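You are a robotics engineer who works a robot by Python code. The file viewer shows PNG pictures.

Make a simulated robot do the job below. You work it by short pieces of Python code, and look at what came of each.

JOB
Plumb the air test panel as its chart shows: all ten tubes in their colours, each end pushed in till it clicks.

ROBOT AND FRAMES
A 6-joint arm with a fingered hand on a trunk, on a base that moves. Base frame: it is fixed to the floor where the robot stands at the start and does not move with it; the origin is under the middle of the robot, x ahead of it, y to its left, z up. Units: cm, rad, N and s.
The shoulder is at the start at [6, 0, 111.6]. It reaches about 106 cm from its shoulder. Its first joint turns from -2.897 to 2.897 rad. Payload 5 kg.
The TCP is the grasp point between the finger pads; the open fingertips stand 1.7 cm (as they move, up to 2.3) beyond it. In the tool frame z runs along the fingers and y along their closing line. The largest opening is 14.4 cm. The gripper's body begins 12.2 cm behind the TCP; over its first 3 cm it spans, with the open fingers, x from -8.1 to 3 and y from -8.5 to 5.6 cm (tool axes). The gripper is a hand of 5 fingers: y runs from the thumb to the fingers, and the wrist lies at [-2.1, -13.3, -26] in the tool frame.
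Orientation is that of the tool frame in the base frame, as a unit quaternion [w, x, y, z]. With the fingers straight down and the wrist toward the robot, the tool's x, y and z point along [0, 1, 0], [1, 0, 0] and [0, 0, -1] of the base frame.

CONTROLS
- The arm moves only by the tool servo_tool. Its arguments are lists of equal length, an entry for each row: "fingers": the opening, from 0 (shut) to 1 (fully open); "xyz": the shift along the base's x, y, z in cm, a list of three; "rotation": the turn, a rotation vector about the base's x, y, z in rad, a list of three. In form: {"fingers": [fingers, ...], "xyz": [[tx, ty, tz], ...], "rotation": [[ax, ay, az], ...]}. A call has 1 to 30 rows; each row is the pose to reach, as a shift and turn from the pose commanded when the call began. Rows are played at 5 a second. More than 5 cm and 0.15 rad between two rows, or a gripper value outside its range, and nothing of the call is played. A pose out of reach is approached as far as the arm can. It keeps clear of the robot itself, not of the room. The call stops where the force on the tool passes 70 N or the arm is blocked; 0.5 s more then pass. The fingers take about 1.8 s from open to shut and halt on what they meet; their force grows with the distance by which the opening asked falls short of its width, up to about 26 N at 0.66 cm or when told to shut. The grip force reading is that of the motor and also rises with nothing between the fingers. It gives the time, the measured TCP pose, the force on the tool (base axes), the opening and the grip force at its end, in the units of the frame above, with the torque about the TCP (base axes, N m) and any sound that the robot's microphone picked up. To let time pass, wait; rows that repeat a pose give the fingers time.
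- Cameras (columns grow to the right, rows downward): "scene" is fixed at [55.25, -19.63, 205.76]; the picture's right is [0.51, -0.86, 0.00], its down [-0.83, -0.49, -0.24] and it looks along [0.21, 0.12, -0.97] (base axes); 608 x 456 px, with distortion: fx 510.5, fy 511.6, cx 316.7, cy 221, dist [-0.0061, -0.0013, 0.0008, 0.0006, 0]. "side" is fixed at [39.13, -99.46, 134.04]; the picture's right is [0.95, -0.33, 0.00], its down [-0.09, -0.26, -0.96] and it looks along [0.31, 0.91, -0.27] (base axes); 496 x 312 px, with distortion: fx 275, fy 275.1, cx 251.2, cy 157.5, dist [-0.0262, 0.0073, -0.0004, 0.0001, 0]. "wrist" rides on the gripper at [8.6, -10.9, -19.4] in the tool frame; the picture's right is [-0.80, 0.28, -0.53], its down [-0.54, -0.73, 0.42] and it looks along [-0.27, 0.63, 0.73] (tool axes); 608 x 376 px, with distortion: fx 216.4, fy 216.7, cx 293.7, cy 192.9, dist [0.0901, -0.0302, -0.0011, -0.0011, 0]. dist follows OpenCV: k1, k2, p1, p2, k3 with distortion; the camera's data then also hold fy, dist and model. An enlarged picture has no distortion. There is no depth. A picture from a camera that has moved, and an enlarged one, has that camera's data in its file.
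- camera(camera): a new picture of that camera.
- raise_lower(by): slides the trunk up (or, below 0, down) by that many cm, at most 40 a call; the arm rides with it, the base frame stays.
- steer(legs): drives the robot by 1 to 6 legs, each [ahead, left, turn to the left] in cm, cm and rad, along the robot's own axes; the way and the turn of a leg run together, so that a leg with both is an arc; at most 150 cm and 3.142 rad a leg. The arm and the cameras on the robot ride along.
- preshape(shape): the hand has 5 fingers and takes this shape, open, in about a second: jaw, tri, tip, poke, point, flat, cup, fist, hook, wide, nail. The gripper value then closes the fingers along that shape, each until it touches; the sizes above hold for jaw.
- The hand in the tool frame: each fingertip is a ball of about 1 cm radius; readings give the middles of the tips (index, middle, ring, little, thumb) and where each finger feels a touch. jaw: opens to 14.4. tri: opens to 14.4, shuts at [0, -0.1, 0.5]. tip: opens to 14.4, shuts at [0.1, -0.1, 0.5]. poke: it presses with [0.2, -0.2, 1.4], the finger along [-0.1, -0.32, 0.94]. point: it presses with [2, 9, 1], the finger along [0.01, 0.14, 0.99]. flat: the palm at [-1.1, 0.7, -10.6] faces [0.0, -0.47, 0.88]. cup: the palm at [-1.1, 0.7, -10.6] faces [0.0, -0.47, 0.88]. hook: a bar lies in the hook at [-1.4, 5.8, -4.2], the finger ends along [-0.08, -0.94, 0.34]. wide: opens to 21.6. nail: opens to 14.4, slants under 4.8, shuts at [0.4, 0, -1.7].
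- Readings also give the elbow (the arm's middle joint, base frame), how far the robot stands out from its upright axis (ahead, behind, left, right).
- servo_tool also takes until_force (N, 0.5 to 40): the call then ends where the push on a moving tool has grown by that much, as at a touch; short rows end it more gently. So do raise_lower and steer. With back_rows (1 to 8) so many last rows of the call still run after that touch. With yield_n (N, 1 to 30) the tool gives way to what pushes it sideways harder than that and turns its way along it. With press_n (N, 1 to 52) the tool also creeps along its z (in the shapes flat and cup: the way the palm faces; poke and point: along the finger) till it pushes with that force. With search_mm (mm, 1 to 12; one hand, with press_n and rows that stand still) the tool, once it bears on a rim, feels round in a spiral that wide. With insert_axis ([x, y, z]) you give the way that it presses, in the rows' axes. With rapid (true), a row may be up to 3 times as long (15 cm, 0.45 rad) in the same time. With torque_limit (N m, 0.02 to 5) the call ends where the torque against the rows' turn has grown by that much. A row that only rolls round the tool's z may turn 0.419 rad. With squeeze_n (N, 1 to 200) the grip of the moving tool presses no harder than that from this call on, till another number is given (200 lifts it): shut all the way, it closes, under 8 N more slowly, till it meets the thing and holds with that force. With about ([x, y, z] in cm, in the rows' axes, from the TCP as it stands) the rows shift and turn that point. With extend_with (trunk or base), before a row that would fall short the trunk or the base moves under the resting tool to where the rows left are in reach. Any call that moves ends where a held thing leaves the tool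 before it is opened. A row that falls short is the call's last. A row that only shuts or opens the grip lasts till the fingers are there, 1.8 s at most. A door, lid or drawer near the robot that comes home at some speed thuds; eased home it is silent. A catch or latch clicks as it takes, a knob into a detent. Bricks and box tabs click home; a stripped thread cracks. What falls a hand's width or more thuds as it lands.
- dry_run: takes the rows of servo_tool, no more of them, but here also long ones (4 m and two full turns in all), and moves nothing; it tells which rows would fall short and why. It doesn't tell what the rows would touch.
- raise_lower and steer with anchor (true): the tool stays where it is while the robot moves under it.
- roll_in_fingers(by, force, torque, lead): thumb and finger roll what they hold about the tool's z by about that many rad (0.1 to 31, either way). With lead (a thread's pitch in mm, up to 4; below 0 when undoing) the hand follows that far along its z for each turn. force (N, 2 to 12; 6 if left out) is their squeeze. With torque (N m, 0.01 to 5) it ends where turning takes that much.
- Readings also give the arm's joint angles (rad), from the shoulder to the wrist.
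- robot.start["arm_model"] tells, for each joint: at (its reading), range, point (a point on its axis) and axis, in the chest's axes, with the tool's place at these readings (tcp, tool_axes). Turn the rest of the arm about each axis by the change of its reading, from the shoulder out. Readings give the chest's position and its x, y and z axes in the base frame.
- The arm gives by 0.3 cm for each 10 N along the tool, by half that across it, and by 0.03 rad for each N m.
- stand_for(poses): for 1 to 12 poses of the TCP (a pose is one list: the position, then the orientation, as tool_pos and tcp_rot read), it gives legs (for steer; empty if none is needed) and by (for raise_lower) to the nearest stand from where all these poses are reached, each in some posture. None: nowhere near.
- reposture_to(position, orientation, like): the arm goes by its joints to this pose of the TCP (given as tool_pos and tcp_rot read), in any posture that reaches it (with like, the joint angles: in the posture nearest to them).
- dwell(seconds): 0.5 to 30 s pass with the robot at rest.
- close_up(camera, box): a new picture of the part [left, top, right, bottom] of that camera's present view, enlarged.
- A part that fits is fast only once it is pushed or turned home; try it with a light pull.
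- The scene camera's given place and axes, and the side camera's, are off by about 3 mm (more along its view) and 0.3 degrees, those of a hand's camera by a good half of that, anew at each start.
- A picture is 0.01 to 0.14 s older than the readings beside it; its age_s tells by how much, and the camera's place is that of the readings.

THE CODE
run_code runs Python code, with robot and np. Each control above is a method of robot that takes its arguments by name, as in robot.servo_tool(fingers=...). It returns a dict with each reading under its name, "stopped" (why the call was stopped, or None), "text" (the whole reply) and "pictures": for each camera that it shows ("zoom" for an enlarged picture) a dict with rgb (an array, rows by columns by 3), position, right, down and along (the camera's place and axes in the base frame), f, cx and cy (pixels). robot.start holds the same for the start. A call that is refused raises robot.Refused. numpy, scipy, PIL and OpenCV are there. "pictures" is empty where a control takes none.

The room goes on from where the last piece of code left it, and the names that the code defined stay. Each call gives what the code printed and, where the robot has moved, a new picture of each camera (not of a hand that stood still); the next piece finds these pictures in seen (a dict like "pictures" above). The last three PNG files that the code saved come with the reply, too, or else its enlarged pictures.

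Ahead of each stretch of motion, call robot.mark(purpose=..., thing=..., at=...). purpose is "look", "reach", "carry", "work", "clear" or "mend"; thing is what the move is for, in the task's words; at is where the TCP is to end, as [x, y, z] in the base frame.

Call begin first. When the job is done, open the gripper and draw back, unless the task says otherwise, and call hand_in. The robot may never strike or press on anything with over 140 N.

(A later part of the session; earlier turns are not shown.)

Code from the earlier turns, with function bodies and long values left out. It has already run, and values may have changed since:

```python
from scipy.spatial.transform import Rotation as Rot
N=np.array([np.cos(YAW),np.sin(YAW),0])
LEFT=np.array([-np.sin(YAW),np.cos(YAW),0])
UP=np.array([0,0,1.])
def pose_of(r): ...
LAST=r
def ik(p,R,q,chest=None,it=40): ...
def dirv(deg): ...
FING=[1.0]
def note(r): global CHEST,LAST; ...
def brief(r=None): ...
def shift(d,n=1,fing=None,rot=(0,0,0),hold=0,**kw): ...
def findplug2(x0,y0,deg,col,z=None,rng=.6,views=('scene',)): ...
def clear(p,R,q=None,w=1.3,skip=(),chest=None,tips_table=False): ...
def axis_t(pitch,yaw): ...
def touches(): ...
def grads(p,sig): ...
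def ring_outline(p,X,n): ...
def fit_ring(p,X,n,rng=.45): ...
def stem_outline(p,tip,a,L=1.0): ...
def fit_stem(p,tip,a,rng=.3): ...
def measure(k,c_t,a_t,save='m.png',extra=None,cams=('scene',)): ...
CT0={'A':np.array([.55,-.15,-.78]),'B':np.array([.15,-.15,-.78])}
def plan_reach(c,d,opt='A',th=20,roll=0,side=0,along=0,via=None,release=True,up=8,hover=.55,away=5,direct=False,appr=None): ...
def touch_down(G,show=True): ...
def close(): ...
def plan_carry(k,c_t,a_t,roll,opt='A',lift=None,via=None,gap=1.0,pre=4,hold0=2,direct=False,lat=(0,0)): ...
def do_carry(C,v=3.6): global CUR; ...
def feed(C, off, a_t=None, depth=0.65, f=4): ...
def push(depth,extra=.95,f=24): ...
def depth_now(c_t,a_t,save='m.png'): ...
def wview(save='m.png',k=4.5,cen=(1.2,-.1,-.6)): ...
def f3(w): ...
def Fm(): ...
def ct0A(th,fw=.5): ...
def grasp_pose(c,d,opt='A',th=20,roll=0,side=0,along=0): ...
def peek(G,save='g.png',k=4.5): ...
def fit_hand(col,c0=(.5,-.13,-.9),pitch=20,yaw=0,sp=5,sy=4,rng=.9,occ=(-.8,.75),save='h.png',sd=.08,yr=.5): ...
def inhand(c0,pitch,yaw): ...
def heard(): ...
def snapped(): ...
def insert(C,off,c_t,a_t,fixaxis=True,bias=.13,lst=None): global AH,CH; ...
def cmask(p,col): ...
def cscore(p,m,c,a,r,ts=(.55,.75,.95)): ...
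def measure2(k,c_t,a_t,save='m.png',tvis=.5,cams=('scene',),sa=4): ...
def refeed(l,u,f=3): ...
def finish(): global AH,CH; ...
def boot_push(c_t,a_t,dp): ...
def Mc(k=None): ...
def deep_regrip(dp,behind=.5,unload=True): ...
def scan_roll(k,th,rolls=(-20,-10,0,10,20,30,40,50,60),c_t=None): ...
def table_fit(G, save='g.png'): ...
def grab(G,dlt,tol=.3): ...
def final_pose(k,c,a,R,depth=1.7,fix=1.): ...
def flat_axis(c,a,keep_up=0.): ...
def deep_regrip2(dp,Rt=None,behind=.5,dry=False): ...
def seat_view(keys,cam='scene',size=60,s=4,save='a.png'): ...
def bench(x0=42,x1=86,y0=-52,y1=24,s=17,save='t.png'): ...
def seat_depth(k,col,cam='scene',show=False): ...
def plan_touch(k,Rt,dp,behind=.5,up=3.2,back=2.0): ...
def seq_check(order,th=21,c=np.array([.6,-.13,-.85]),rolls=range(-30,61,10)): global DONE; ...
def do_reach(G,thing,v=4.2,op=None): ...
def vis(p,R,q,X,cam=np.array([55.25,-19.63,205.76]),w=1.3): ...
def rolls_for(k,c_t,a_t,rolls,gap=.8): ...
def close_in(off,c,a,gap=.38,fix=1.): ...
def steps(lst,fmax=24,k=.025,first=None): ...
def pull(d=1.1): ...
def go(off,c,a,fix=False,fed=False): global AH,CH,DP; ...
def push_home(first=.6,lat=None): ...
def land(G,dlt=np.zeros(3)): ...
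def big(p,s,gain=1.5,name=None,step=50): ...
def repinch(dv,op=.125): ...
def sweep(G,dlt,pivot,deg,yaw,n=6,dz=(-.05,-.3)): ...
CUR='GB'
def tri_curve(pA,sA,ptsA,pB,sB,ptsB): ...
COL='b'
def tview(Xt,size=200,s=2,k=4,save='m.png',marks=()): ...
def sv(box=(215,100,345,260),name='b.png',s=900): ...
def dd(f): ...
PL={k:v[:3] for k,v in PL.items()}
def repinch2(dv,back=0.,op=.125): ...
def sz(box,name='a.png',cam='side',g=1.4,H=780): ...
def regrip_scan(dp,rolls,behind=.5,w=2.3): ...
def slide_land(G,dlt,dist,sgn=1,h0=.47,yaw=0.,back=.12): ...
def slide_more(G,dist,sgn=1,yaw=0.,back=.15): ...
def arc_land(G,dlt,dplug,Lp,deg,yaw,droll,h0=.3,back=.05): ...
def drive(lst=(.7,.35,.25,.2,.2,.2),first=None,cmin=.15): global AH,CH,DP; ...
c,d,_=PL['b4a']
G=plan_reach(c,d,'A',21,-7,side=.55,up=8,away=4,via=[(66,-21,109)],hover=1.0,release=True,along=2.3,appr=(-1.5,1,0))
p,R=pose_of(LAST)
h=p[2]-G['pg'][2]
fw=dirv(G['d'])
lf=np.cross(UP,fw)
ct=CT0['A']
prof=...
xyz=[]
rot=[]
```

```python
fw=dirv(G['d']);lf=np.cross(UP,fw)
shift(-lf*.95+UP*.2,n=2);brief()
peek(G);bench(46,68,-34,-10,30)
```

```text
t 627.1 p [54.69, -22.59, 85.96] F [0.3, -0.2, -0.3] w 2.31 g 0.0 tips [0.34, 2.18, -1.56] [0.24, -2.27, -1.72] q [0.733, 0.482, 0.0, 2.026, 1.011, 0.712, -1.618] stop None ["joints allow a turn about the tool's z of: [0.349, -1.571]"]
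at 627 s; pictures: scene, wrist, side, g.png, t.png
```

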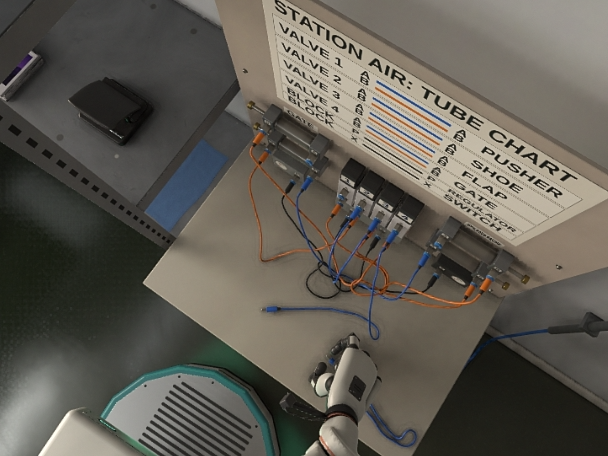

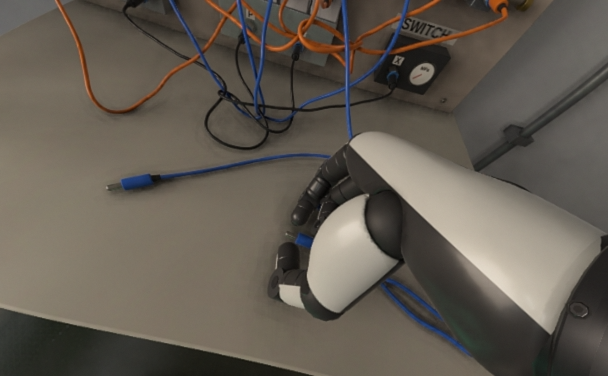

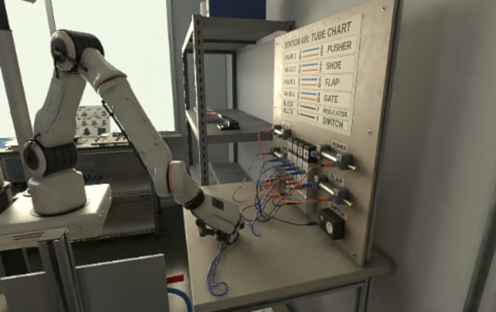

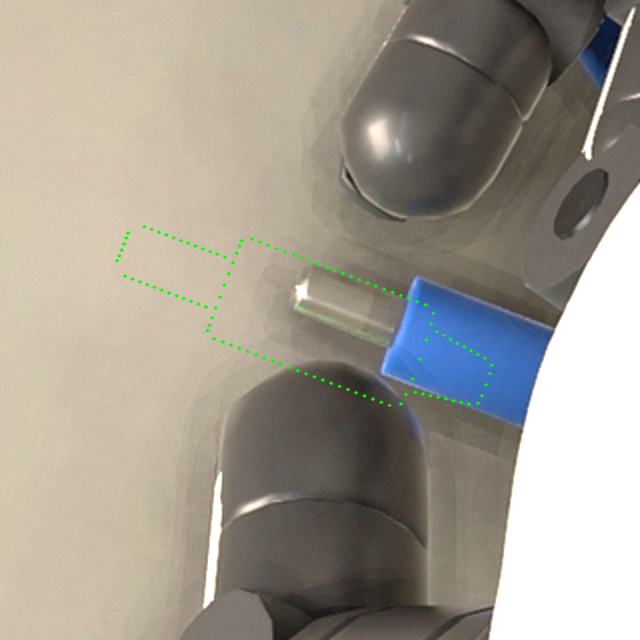

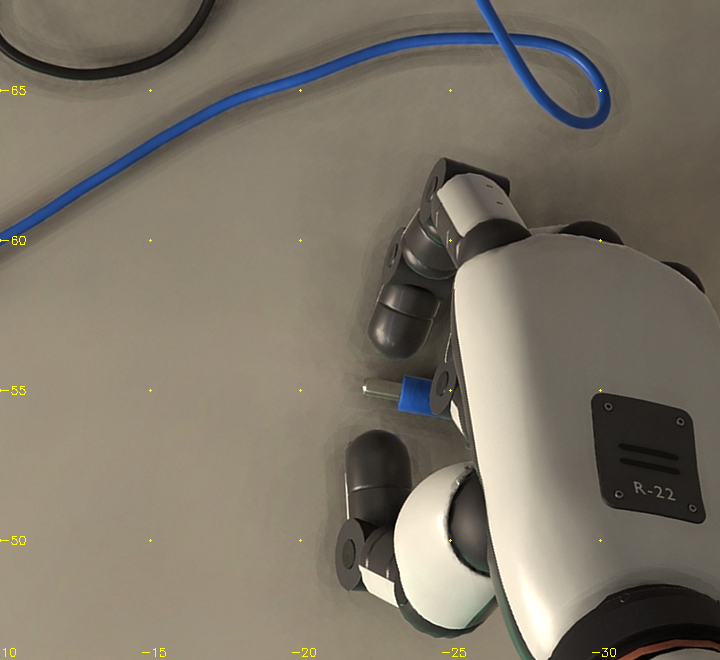

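```python
p,R=pose_of(LAST);h=p[2]-G['pg'][2];print(h)
prof=[(0,.6,.5,0,-4),(.05,1.4,.5,1,-7),(.15,2.0,.42,2,-7),(.8,2.1,.3,4,-6),(1.5,2.2,.22,7,-3),(2.1,2.3,.1,9,0),(2.2,2.33,-.08,10,0),(2.2,2.33,-.26,10,0),(2.2,2.33,-.44,10,0),(2.2,2.33,-.6,10,0)]
xyz=[];rot=[]
for s,b,z,yw,rl in prof:
    Q=Rot.from_rotvec(UP*np.radians(yw))*Rot.from_rotvec(fw*np.radians(rl))
    xyz.append((R@ct+lf*s-fw*b+UP*(z-h)-Q.apply(R@ct)).tolist());rot.append(Q.as_rotvec().tolist())
robot.mark(purpose='reach',thing='blue tube end',at=(p+xyz[-3]).tolist())
note(robot.servo_tool(fingers=[FING[0]]*len(xyz),xyz=xyz,rotation=rot,until_force=2.5));brief()
G['d']+=10
peek(G)
```

```text
0.3135524226174766
t 629.9 p [52.08, -24.63, 85.67] F [0.2, -0.2, 1.0] w 2.31 g 0.0 tips [0.34, 2.18, -1.56] [0.24, -2.27, -1.72] q [0.808, 0.538, 0.0, 1.943, 0.812, 0.89, -1.737] stop stopped in row 10: the force on the tool changed by as much as was asked; the commanded pose now lies on the row's line, as far along as the tool got ['touch: [[-0.38, 2.32, -0.79], -, -, -, -]', "joints allow a turn about the tool's z of: [0.524, -1.396]", "stopped in row 10: the force on the tool changed by as much as was asked; the commanded pose now lies on the row's line, as far along as the tool got"]
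at 630 s; pictures: scene, wrist, side, g.png
```

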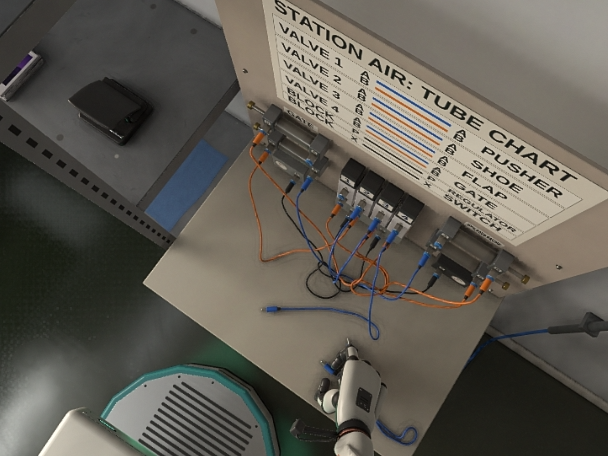

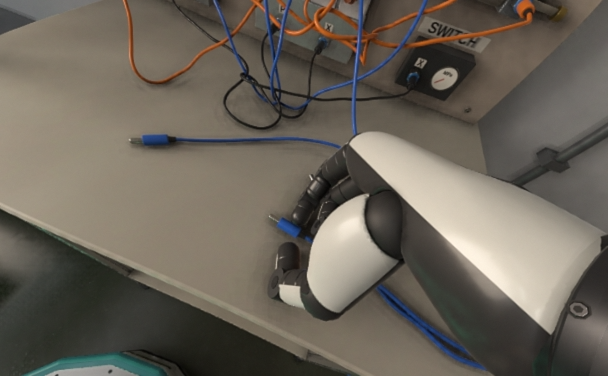

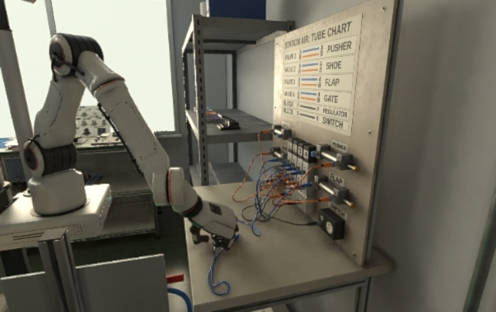

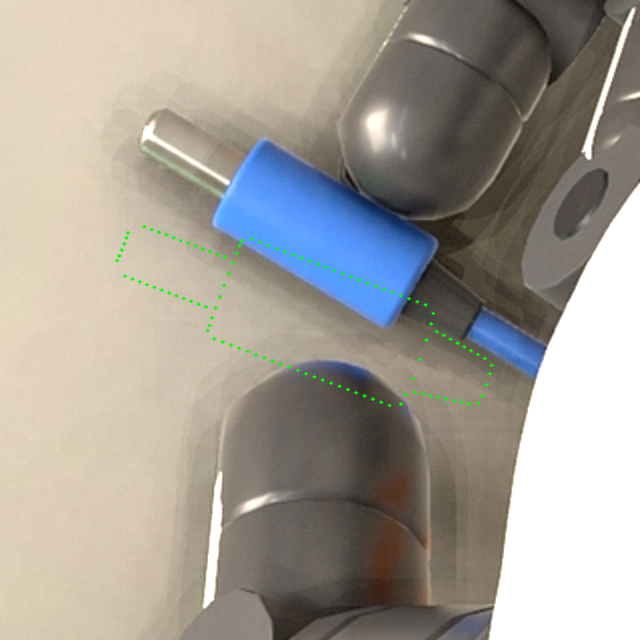

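```python
p,R=pose_of(LAST);fw=dirv(G['d']);lf=np.cross(UP,fw)
xyz=[];rot=[]
for s,b,z,yw in [(-.4,.1,.12,-4),(-.6,.33,.05,-8),(-.6,.35,-.15,-8),(-.6,.35,-.35,-8)]:
    Q=Rot.from_rotvec(UP*np.radians(yw));xyz.append((R@ct+lf*s+fw*b+UP*z-Q.apply(R@ct)).tolist());rot.append(Q.as_rotvec().tolist())
note(robot.servo_tool(fingers=[FING[0]]*4,xyz=xyz,rotation=rot,until_force=2.5));brief();G['d']-=8
close();c_t,a_t,_=fit_hand(COL,CT0['A']+[0,0,-.08],G['th'],0,sp=.5,sy=8,rng=.8)
a_p=axis_t(21,1.5)
rolls_for('1A',c_t,a_p,(-28,-25,-22,-19,-16))
```

```text
t 631.4 p [52.65, -24.24, 85.48] F [-0.1, 0.1, 0.6] w 2.29 g 0.1 tips [0.34, 2.18, -1.56] [0.24, -2.27, -1.72] q [0.791, 0.494, 0.0, 2.019, 0.96, 0.77, -1.688] stop stopped in row 4: the force on the tool changed by as much as was asked; the commanded pose now lies on the row's line, as far along as the tool got ['touch: [[-0.33, 2.31, -0.77], -, -, -, -]', "joints allow a turn about the tool's z of: [0.349, -1.396]", "stopped in row 4: the force on the tool changed by as much as was asked; the commanded pose now lies on the row's line, as far along as the tool got"]
t 633.3 p [52.53, -24.21, 85.57] F [0.2, 0.0, 2.1] w 0.47 g 5.1 tips [0.49, 1.15, -1.56] [0.34, -1.44, -1.8] q [0.792, 0.496, 0.0, 2.021, 0.962, 0.768, -1.691] stop None ['mean force: [-0.45, -0.16, 1.03]', 'touch: [[0.39, 0.44, -1.31], -, -, -, [0.2, -0.65, -1.44]]', "joints allow a turn about the tool's z of: [0.349, -1.396]"]
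in hand c [ 0.63  -0.126 -0.889] pitch 21.1 yaw -1.8 score 0.579
-28 (0.79, 'SA', 2) (0.29, 'SA', 2) vis (0.7, 4) (1.8, 4) [-0.21  0.85  1.17 -1.72  1.62  1.82]
-25 (0.93, 'SA', 2) (0.43, 'SA', 2) vis (0.8, 4) (1.9, 4) [-0.2   0.83  1.17 -1.66  1.58  1.82]
-22 (1.03, '2A', 6) (0.61, 'SA', 2) vis (1.0, 5) (2.0, 5) [-0.19  0.81  1.18 -1.6   1.54  1.82]
-19 (0.82, '2A', 6) (0.83, 'SA', 2) vis (0.8, 5) (1.8, 5) [-0.18  0.79  1.18 -1.54  1.51  1.82]
-16 (0.6, '2A', 6) (0.62, '2A', 6) vis (0.7, 5) (1.8, 5) [-0.16  0.78  1.18 -1.48  1.47  1.82]
at 633 s; pictures: scene, wrist, side, h.png
```

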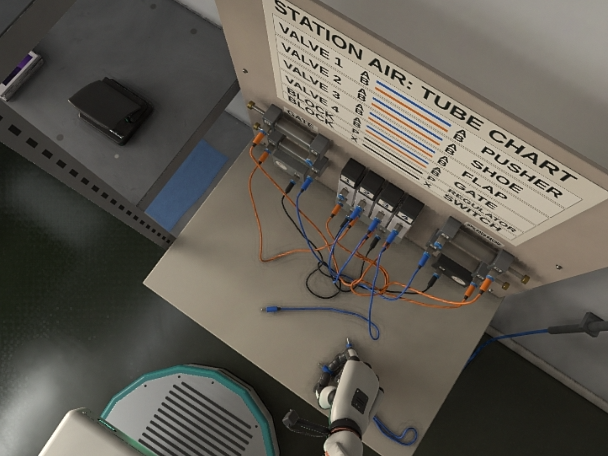

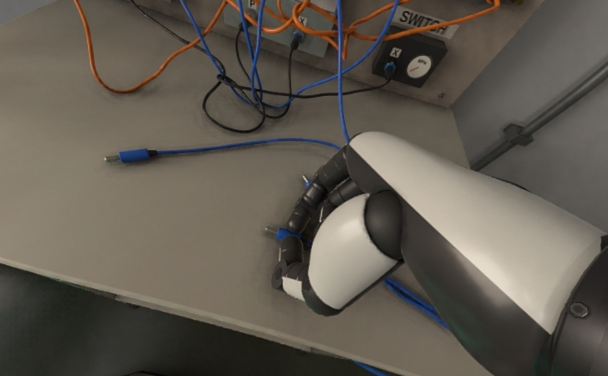

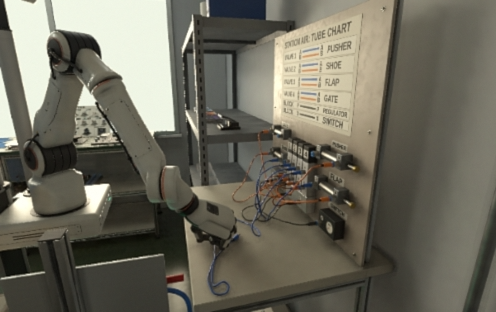

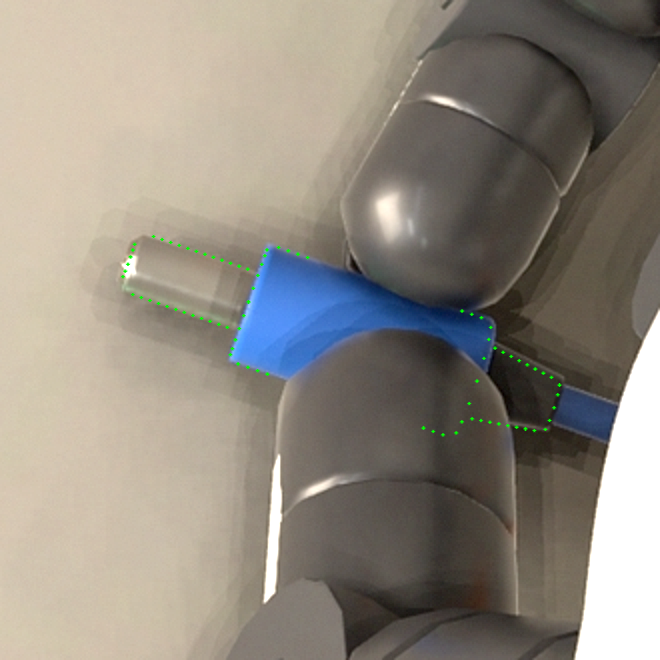

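```python
cp=c_t+[.1,-.05,0]
C=plan_carry('1A',cp,a_p,-21,lift=(.3,.5,5),via=[(58,-18,102),(68,-10,109.5)],gap=.8,pre=2.8,lat=(0,2.0))
do_carry(C)
c_t,a_t=inhand(cp,21,1)
off,c2,a2=measure2('1A',c_t,a_t,tvis=.3)
seat_view(['1A'],size=60,s=6)
```

```text
{'ok': True, 'L': np.float64(46.5), 'rot': 2.03, 'margin': np.float64(0.54), 'j6min': np.float64(0.77), 'j4min': np.float64(1.31), 'clear': (0.96, '2A', 6), 'at': 0.99, 'q': array([-0.19,  0.73,  1.31, -1.59,  1.51,  1.89])}
seated (0.93, '2A', 6)
t 639.2 p [80.29, -8.71, 102.98] F [-0.4, 0.0, -0.3] w 0.17 g 11.9 tips [0.53, 1.05, -1.62] [0.43, -1.46, -1.81] q [-0.192, 0.726, 0.0, 1.309, -1.585, 1.51, 1.885] stop None ['touch: [[0.62, 0.29, -1.1], -, -, -, [0.1, -0.73, -0.89]]', "joints allow a turn about the tool's z of: [0.873, -3.665]"]
in hand c [ 0.825  0.005 -0.954] pitch 21.0 yaw 2.9 score 0.49
tip-port wrist only [-0.55 -0.38  0.12] joint [-0.58 -0.27  0.25] axis deg (left,up) [-2.39  1.18] was [-1.37  0.28] c [ 0.86 -0.11 -1.1 ] score 1.16
at 639 s; pictures: scene, wrist, side, m.png, a.png
```

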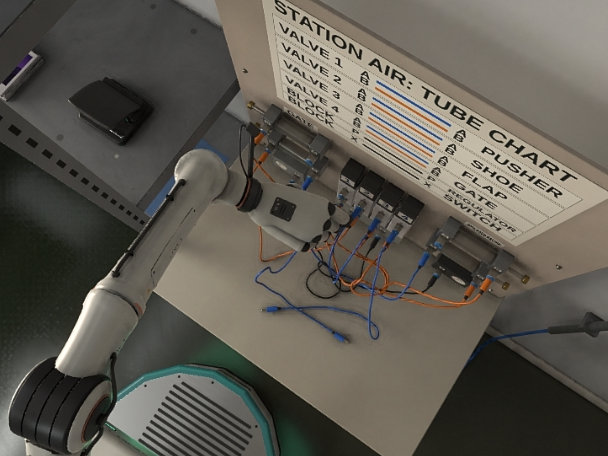

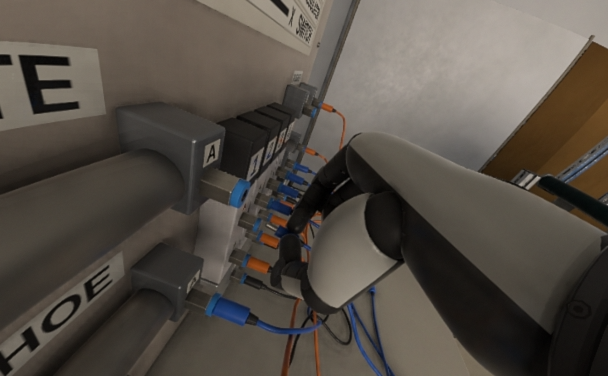

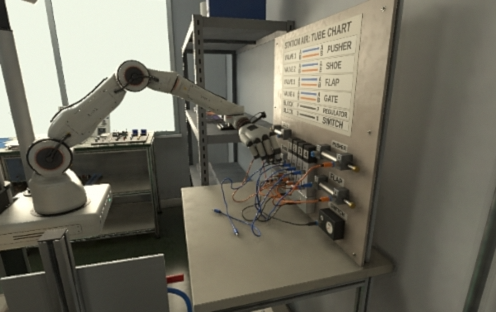

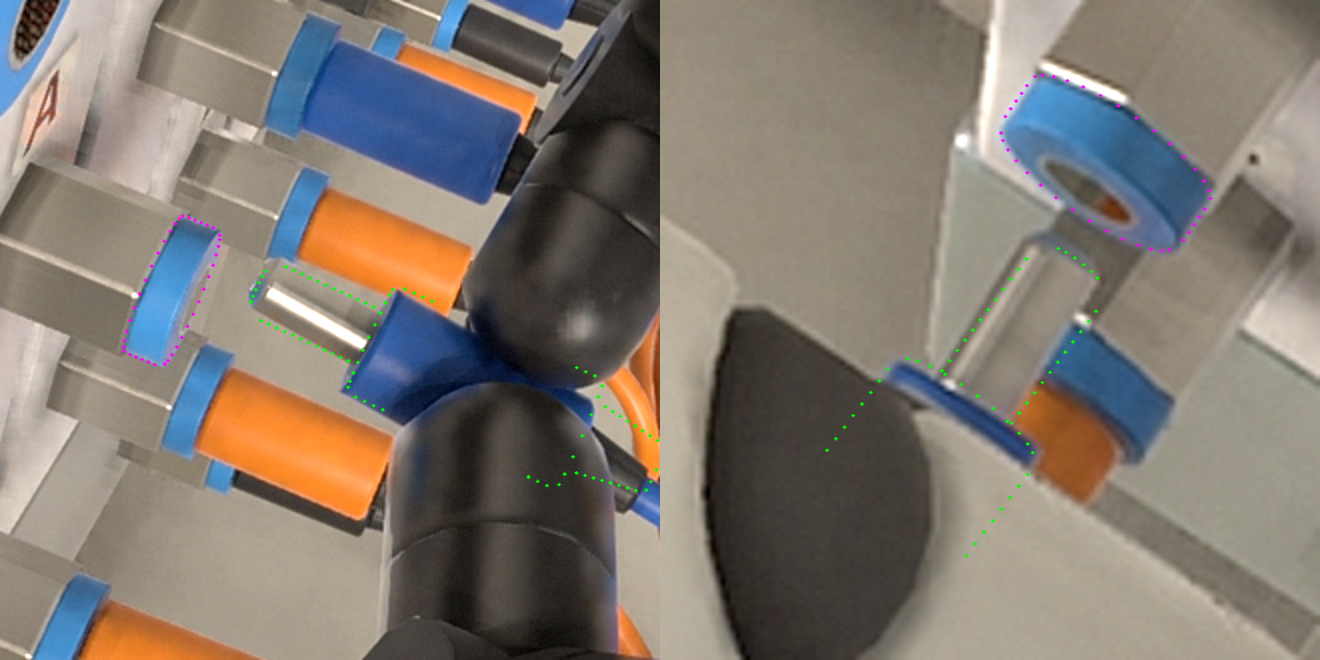

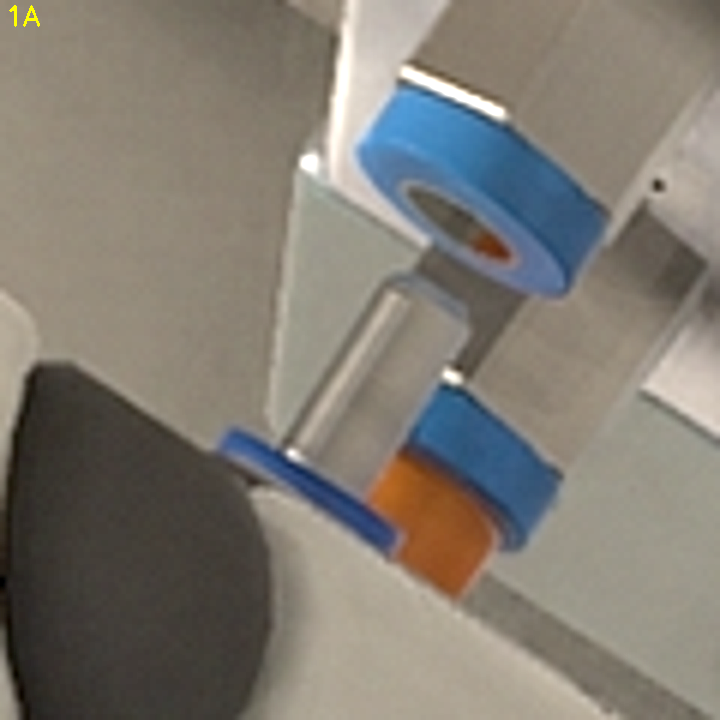

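```python
c_t,a_t=inhand(np.array([.8,-.15,-.9]),21,9)
off,c2,a2=measure2('1A',c_t,a_t,tvis=.3)
```

```text
in hand c [ 0.826 -0.14  -0.897] pitch 20.1 yaw 9.5 score 0.599
tip-port wrist only [-0.56 -0.52  0.15] joint [-0.57 -0.31  0.34] axis deg (left,up) [-5.51  4.98] was [-7.18  3.47] c [ 0.87 -0.22 -1.06] score 1.22
at 639 s; pictures: m.png
```

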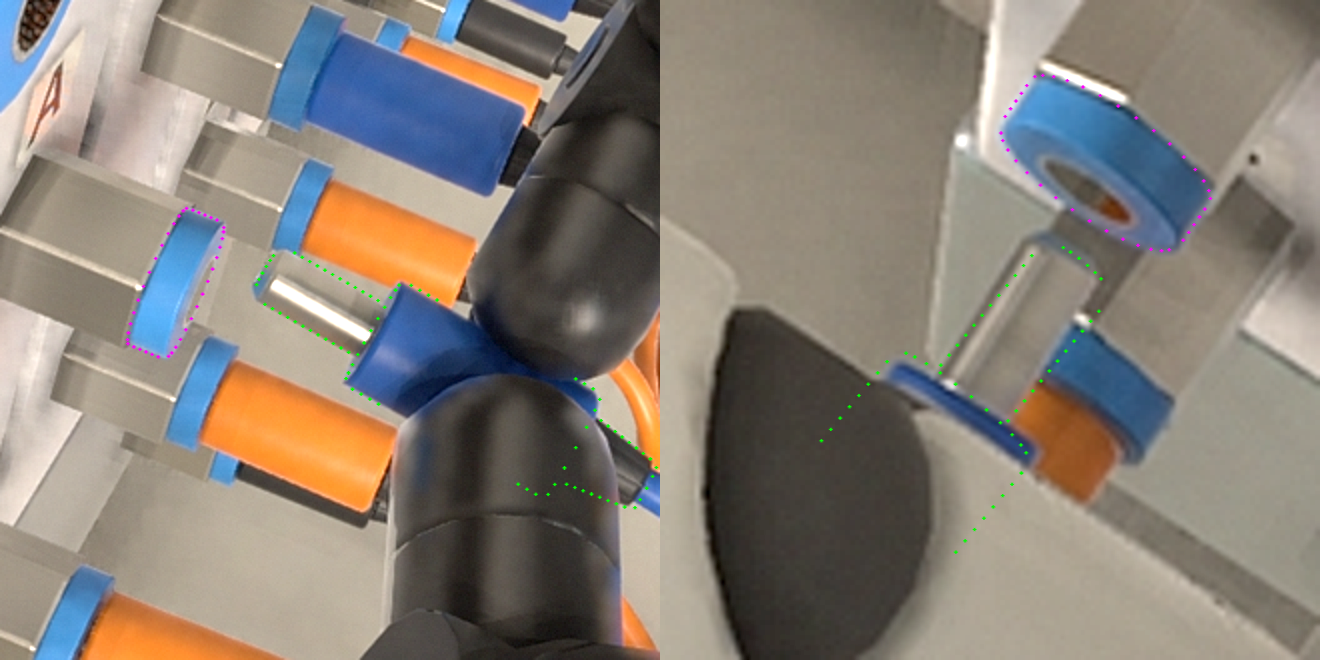

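```python
for pt in (12,16):
    off,c2,a2=measure2('1A',np.array([.87,-.22,-1.06]),axis_t(pt,6.5),tvis=.3,sa=10,save='m%d.png'%pt)
```

```text
tip-port wrist only [-0.59 -0.14  0.56] joint [-0.57 -0.2   0.44] axis deg (left,up) [-0.48  9.28] was [-1.58  9.9 ] c [ 0.84 -0.15 -0.94] score 1.32
tip-port wrist only [-0.57 -0.2   0.4 ] joint [-0.57 -0.2   0.44] axis deg (left,up) [-0.29  9.46] was [-2.97  6.21] c [ 0.84 -0.15 -0.93] score 1.31
at 639 s; pictures: m12.png, m16.png
```

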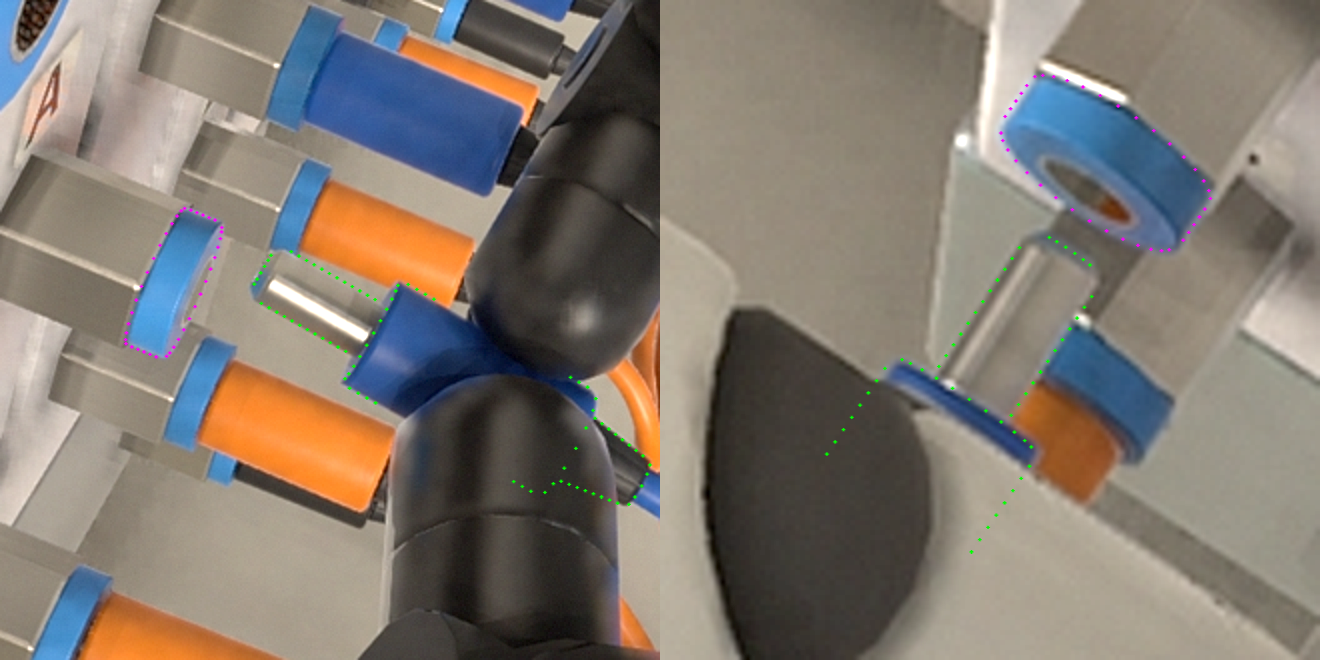

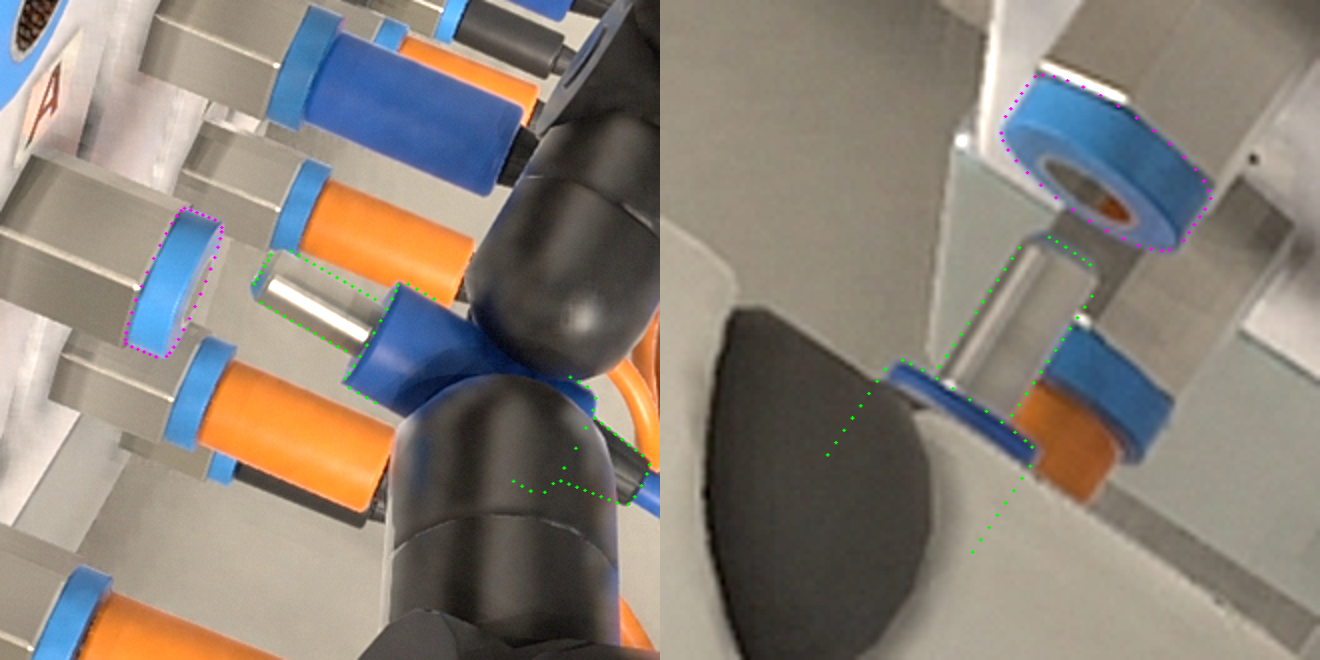

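```python
p,R=pose_of(LAST)
for fx in (.5,.7,.85,1.):
    p2,R2=final_pose(CUR,c2,a2,R,fix=fx);q2,ok=ik(p2,R2,np.array(LAST['joint angles']));print(fx,clear(p2,R2,q2,1.3,skip=(CUR,)),ok,q2.round(2))
```

```text
0.5 (0.7, '2A', 6) True [-0.18  0.83  0.    1.12 -1.56  1.58  1.68]
0.7 (0.78, '2A', 6) True [-0.18  0.85  0.    1.08 -1.55  1.61  1.62]
0.85 (0.8, 'GA', 27) True [-0.18  0.86  0.    1.05 -1.54  1.63  1.58]
1.0 (0.6, 'GA', 27) True [-0.18  0.87  0.    1.02 -1.54  1.65  1.53]
at 639 s; pictures: none, as the robot has not moved
```

```python
close_in(off,c2,a2,fix=.8,gap=.36)
off,c2,a2=measure2('1A',c2,a2,tvis=.3,sa=8)
seat_view(['1A'],size=50,s=6)
```

```text
seated (0.83, '2A', 6) True [-0.18  0.85  1.06 -1.54  1.62  1.59]
t 640.3 p [80.27, -8.49, 103.07] F [0.8, 0.7, -0.1] w 0.18 g 12.2 tips [0.53, 1.05, -1.62] [0.43, -1.46, -1.81] q [-0.188, 0.777, 0.0, 1.19, -1.543, 1.592, 1.662] stop None ['touch: [[0.59, 0.31, -1.09], -, -, -, [0.18, -0.71, -0.9]]', "joints allow a turn about the tool's z of: [0.524, -1.396]"]
tip-port wrist only [-0.48  0.14  0.03] joint [-0.49  0.07 -0.07] axis deg (left,up) [0.2  1.77] was [0.09 2.24] c [ 0.8  -0.1  -0.83] score 1.15
at 640 s; pictures: scene, wrist, side, m.png, a.png
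```

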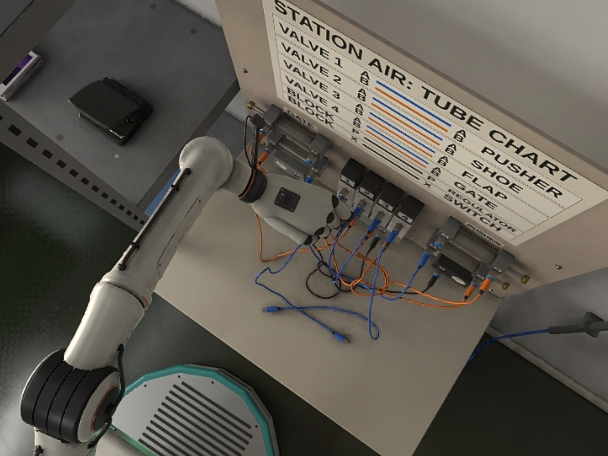

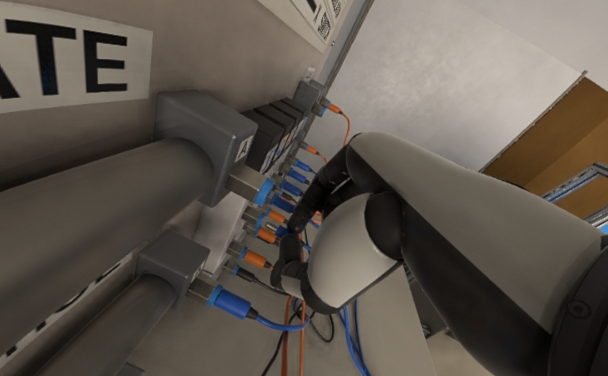

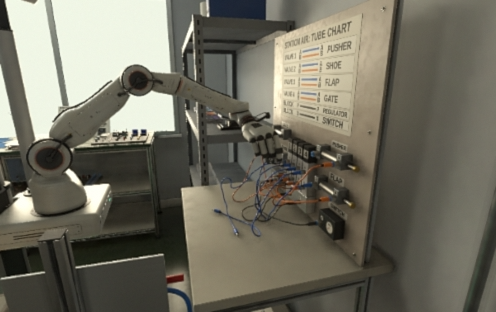

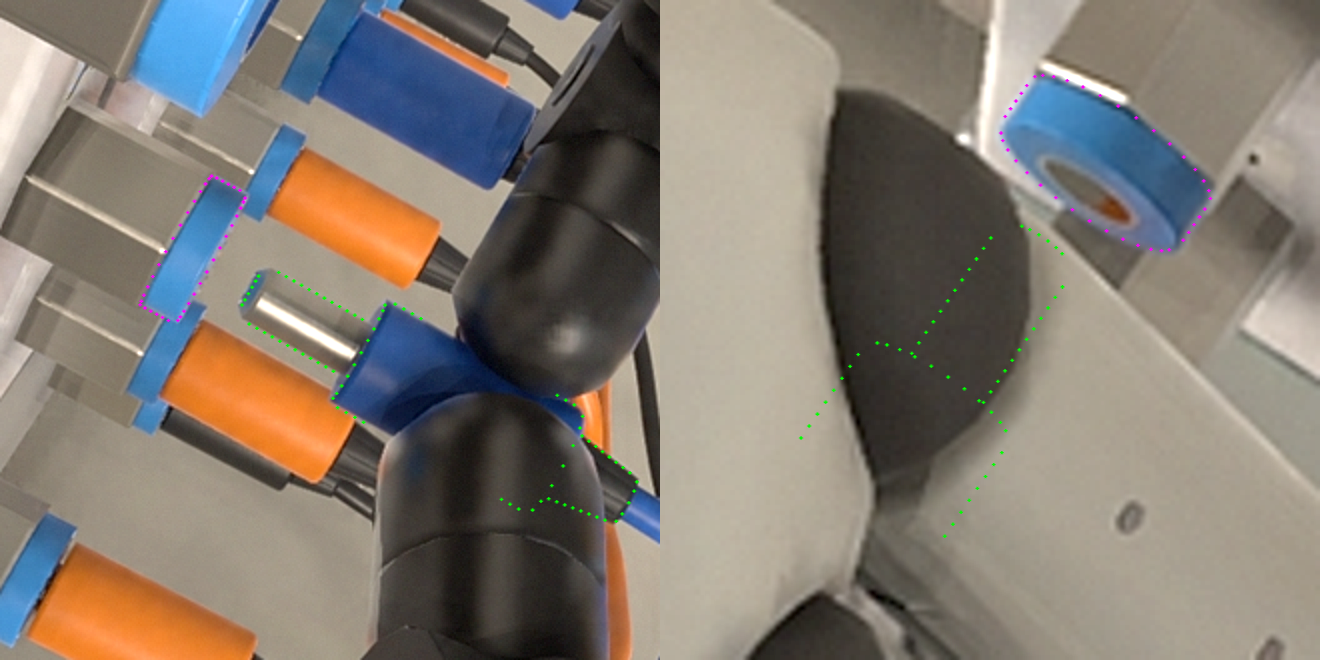

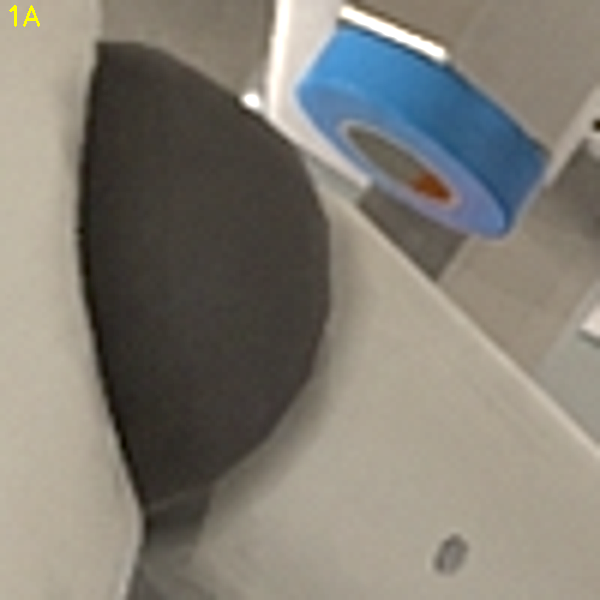

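```python
c2=np.array([.84,-.15,-.93]);C['c_t']=c2
feed(C,N*-.48+LEFT*.1+UP*.0,None,depth=.55,f=3.5)
dp,CH,AH,_=depth_now(c2,a2);seat_view(['1A'],size=50,s=6)
```

```text
t 642.2 p [81.1, -8.49, 102.94] F [-1.5, -0.5, 0.6] w 0.13 g 18.4 tips [0.49, 0.95, -1.53] [0.51, -1.37, -1.67] q [-0.183, 0.806, 0.0, 1.143, -1.543, 1.599, 1.642] stop stopped in row 6: the force on the tool changed by as much as was asked; the commanded pose now lies on the row's line, as far along as the tool got ['touch: [[0.35, 0.41, -1.02], -, -, -, [0.17, -0.69, -0.9]]', "joints allow a turn about the tool's z of: [0.524, -1.396]", "stopped in row 6: the force on the tool changed by as much as was asked; the commanded pose now lies on the row's line, as far along as the tool got"]
in hand c [ 0.793 -0.149 -0.949] pitch 11.3 yaw 5.4 score 0.629
tip-port (N,left,up): by pose [ 0.28  0.18 -0.05] wrist [0.42 0.05 0.11] view [-0.   -0.76 -0.65] ring 0.67
both [0.42 0.05 0.11] axis [0.14 3.07]
at 642 s; pictures: scene, wrist, side, m.png, a.png
```

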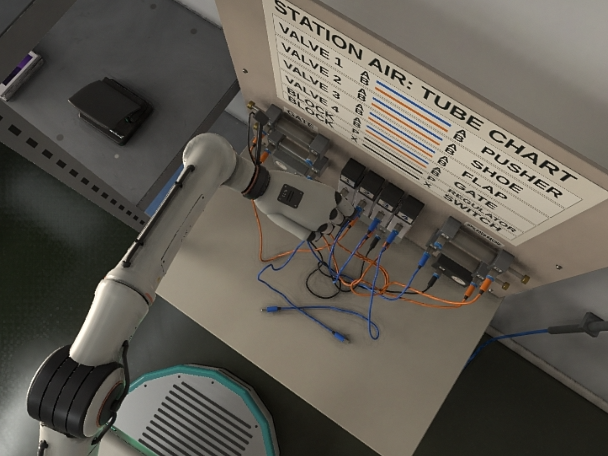

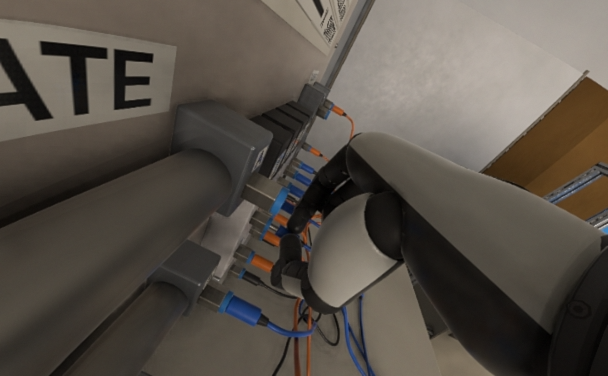

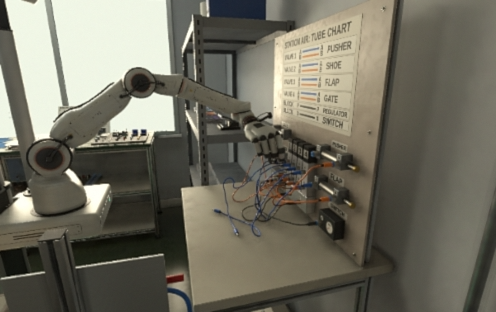

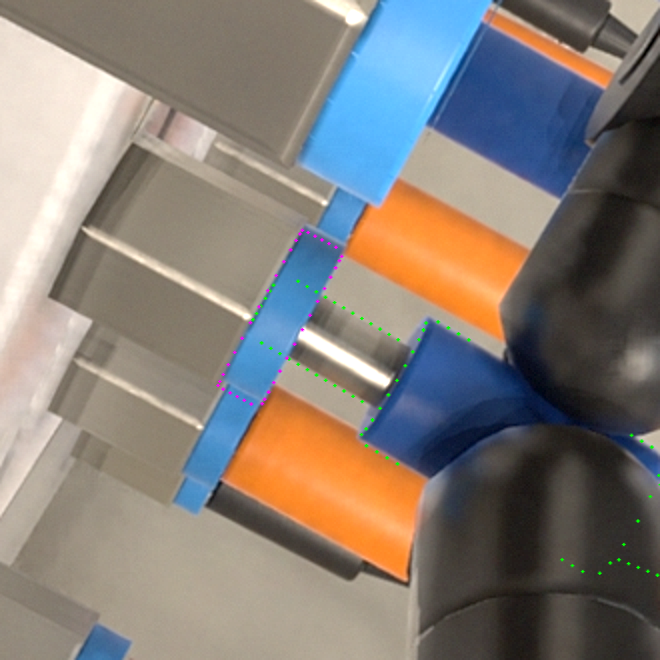

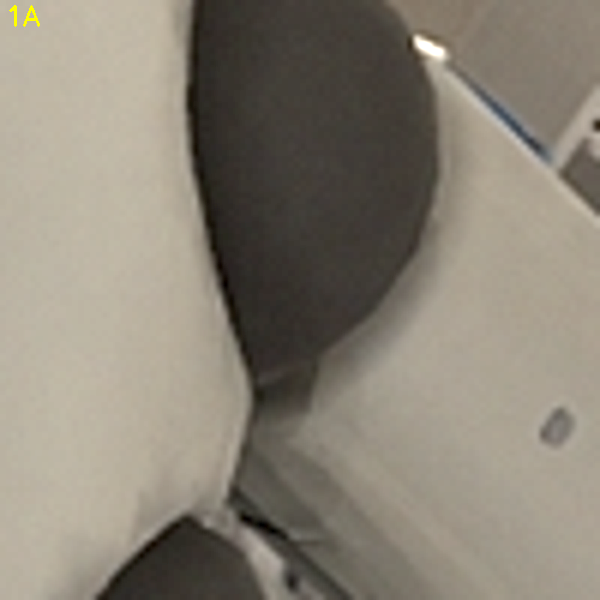

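```python
ok=drive(lst=(.6,),first=UP*.1);print(touches())
```

```text
step 0.6 lat [0.  0.1] F [-5.69 -1.29  0.61] M [ 1.6 -0.5] g 25.9 w 0.12 []
in hand c [ 0.227  0.035 -1.287] pitch 9.0 yaw 5.2 score 0.461
tip-port (N,left,up): by pose [ 0.23 -0.02  0.4 ] wrist [ 0.38 -0.09  0.47] view [-0.03 -0.76 -0.65] ring 0.67
both [ 0.38 -0.09  0.47] axis [0.96 5.07]
  dp 0.38 slip 0.59
[[0.29, 0.46, -0.97], None, None, None, [0.04, -0.62, -1.07]]
at 643 s; pictures: scene, wrist, side, m.png
```

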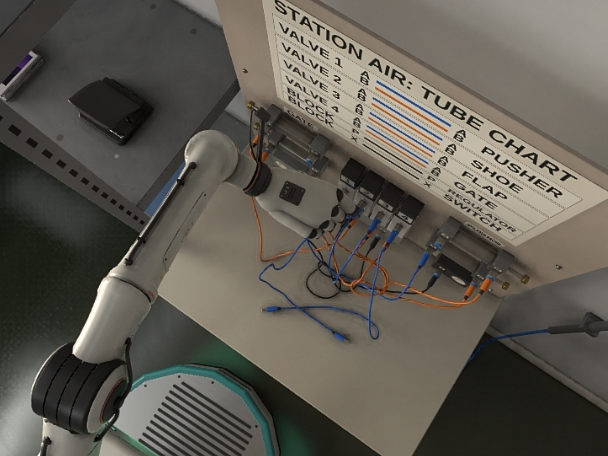

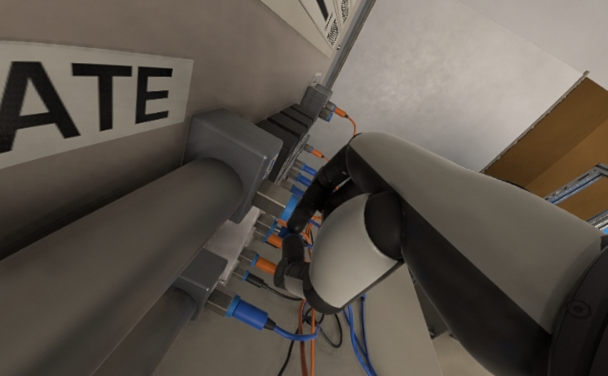

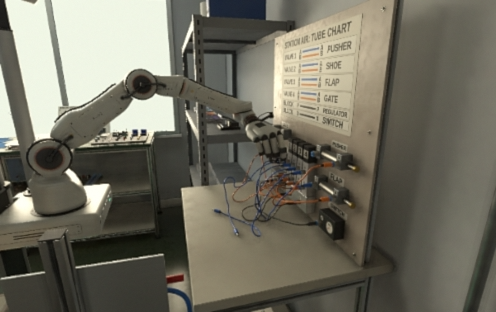

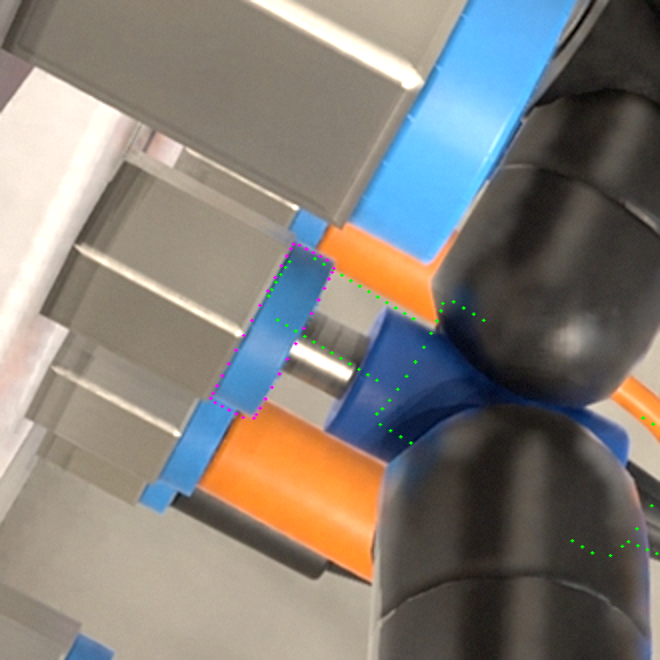

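```python
DP,CH,AH,_=depth_now(np.array([.62,-.15,-.98]),axis_t(12,5))
if DP>.5 and CH[0]>.35:
    ok=steps([.4])
    DP,CH,AH,_=depth_now(CH-AH*.1,AH)
```

```text
in hand c [ 0.512 -0.085 -1.037] pitch 14.3 yaw 3.5 score 0.575
tip-port (N,left,up): by pose [ 0.56  0.04 -0.05] wrist [ 0.71 -0.03  0.03] view [-0.03 -0.76 -0.65] ring 0.67
both [ 0.71 -0.03  0.03] axis [ 0.66 -0.44]
 step 0.4 lat [0.01 0.02] F [-9.47 -0.59  1.35] M [ 2.6 -2.5] g 25.9 w 0.12 []
in hand c [ 0.452 -0.076 -1.032] pitch 15.4 yaw 3.7 score 0.569
tip-port (N,left,up): by pose [ 0.72  0.07 -0.17] wrist [ 0.8  -0.05 -0.03] view [-0.04 -0.76 -0.65] ring 0.69
both [ 0.8  -0.05 -0.03] axis [ 0.11 -1.37]
at 644 s; pictures: scene, wrist, side, m.png
```

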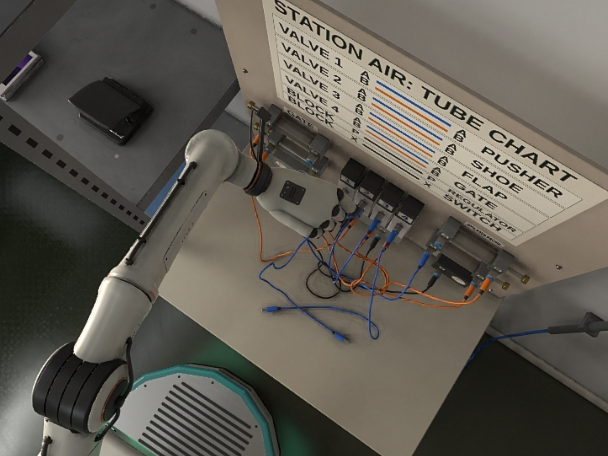

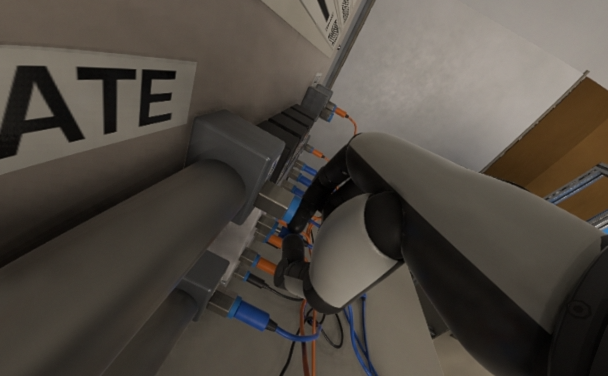

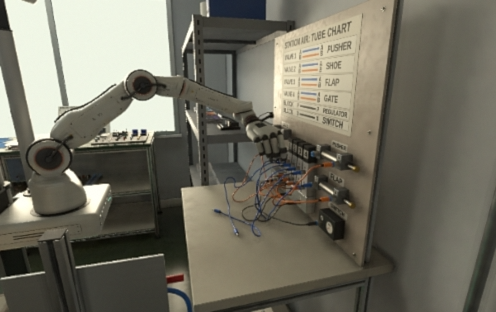

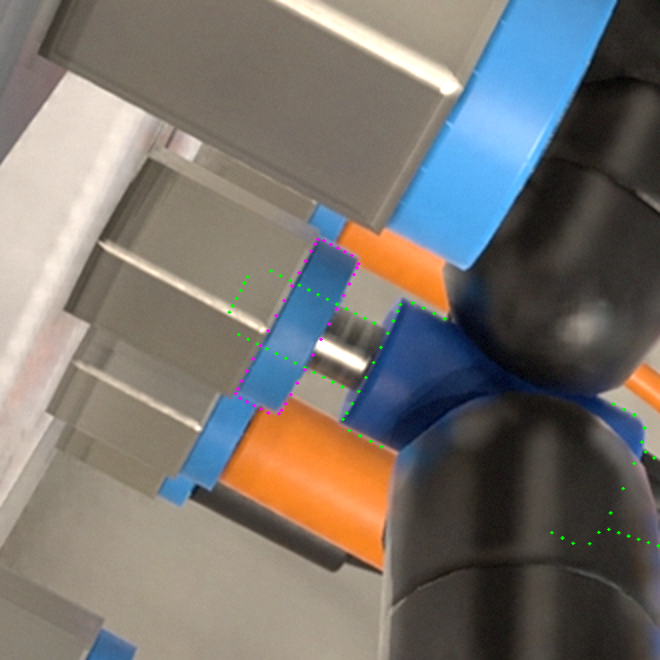

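```python
for st in (.3,.25,.2):
    ok=steps([st])
    if ok: break
    DP,CH,AH,_=depth_now(CH-AH*.07,AH)
    if CH[0]<.18: break
if ok: pull(max(-Fm()@N,4)*.04+.14);wview()
```

```text
step 0.3 lat [0.03 0.03] F [-11.27  -0.26   1.57] M [ 0.2 -5.4] g 26.4 w 0.12 []
in hand c [ 0.423 -0.047 -1.046] pitch 16.5 yaw 5.1 score 0.552
tip-port (N,left,up): by pose [ 0.94 -0.06 -0.03] wrist [ 1.11 -0.11  0.01] view [-0.05 -0.76 -0.65] ring 0.71
both [ 1.11 -0.11  0.01] axis [-1.53 -1.9 ]
 step 0.25 lat [0.07 0.  ] F [-11.26  -0.9    1.58] M [ 4.5 -1.3] g 25.9 w 0.12 ['heard: snap']
  home F [-15.8  -2.3   1.9]
pull F [ 4.72 -2.04 -0.74] w 0.1 []
at 648 s; pictures: scene, wrist, side, m.png
```

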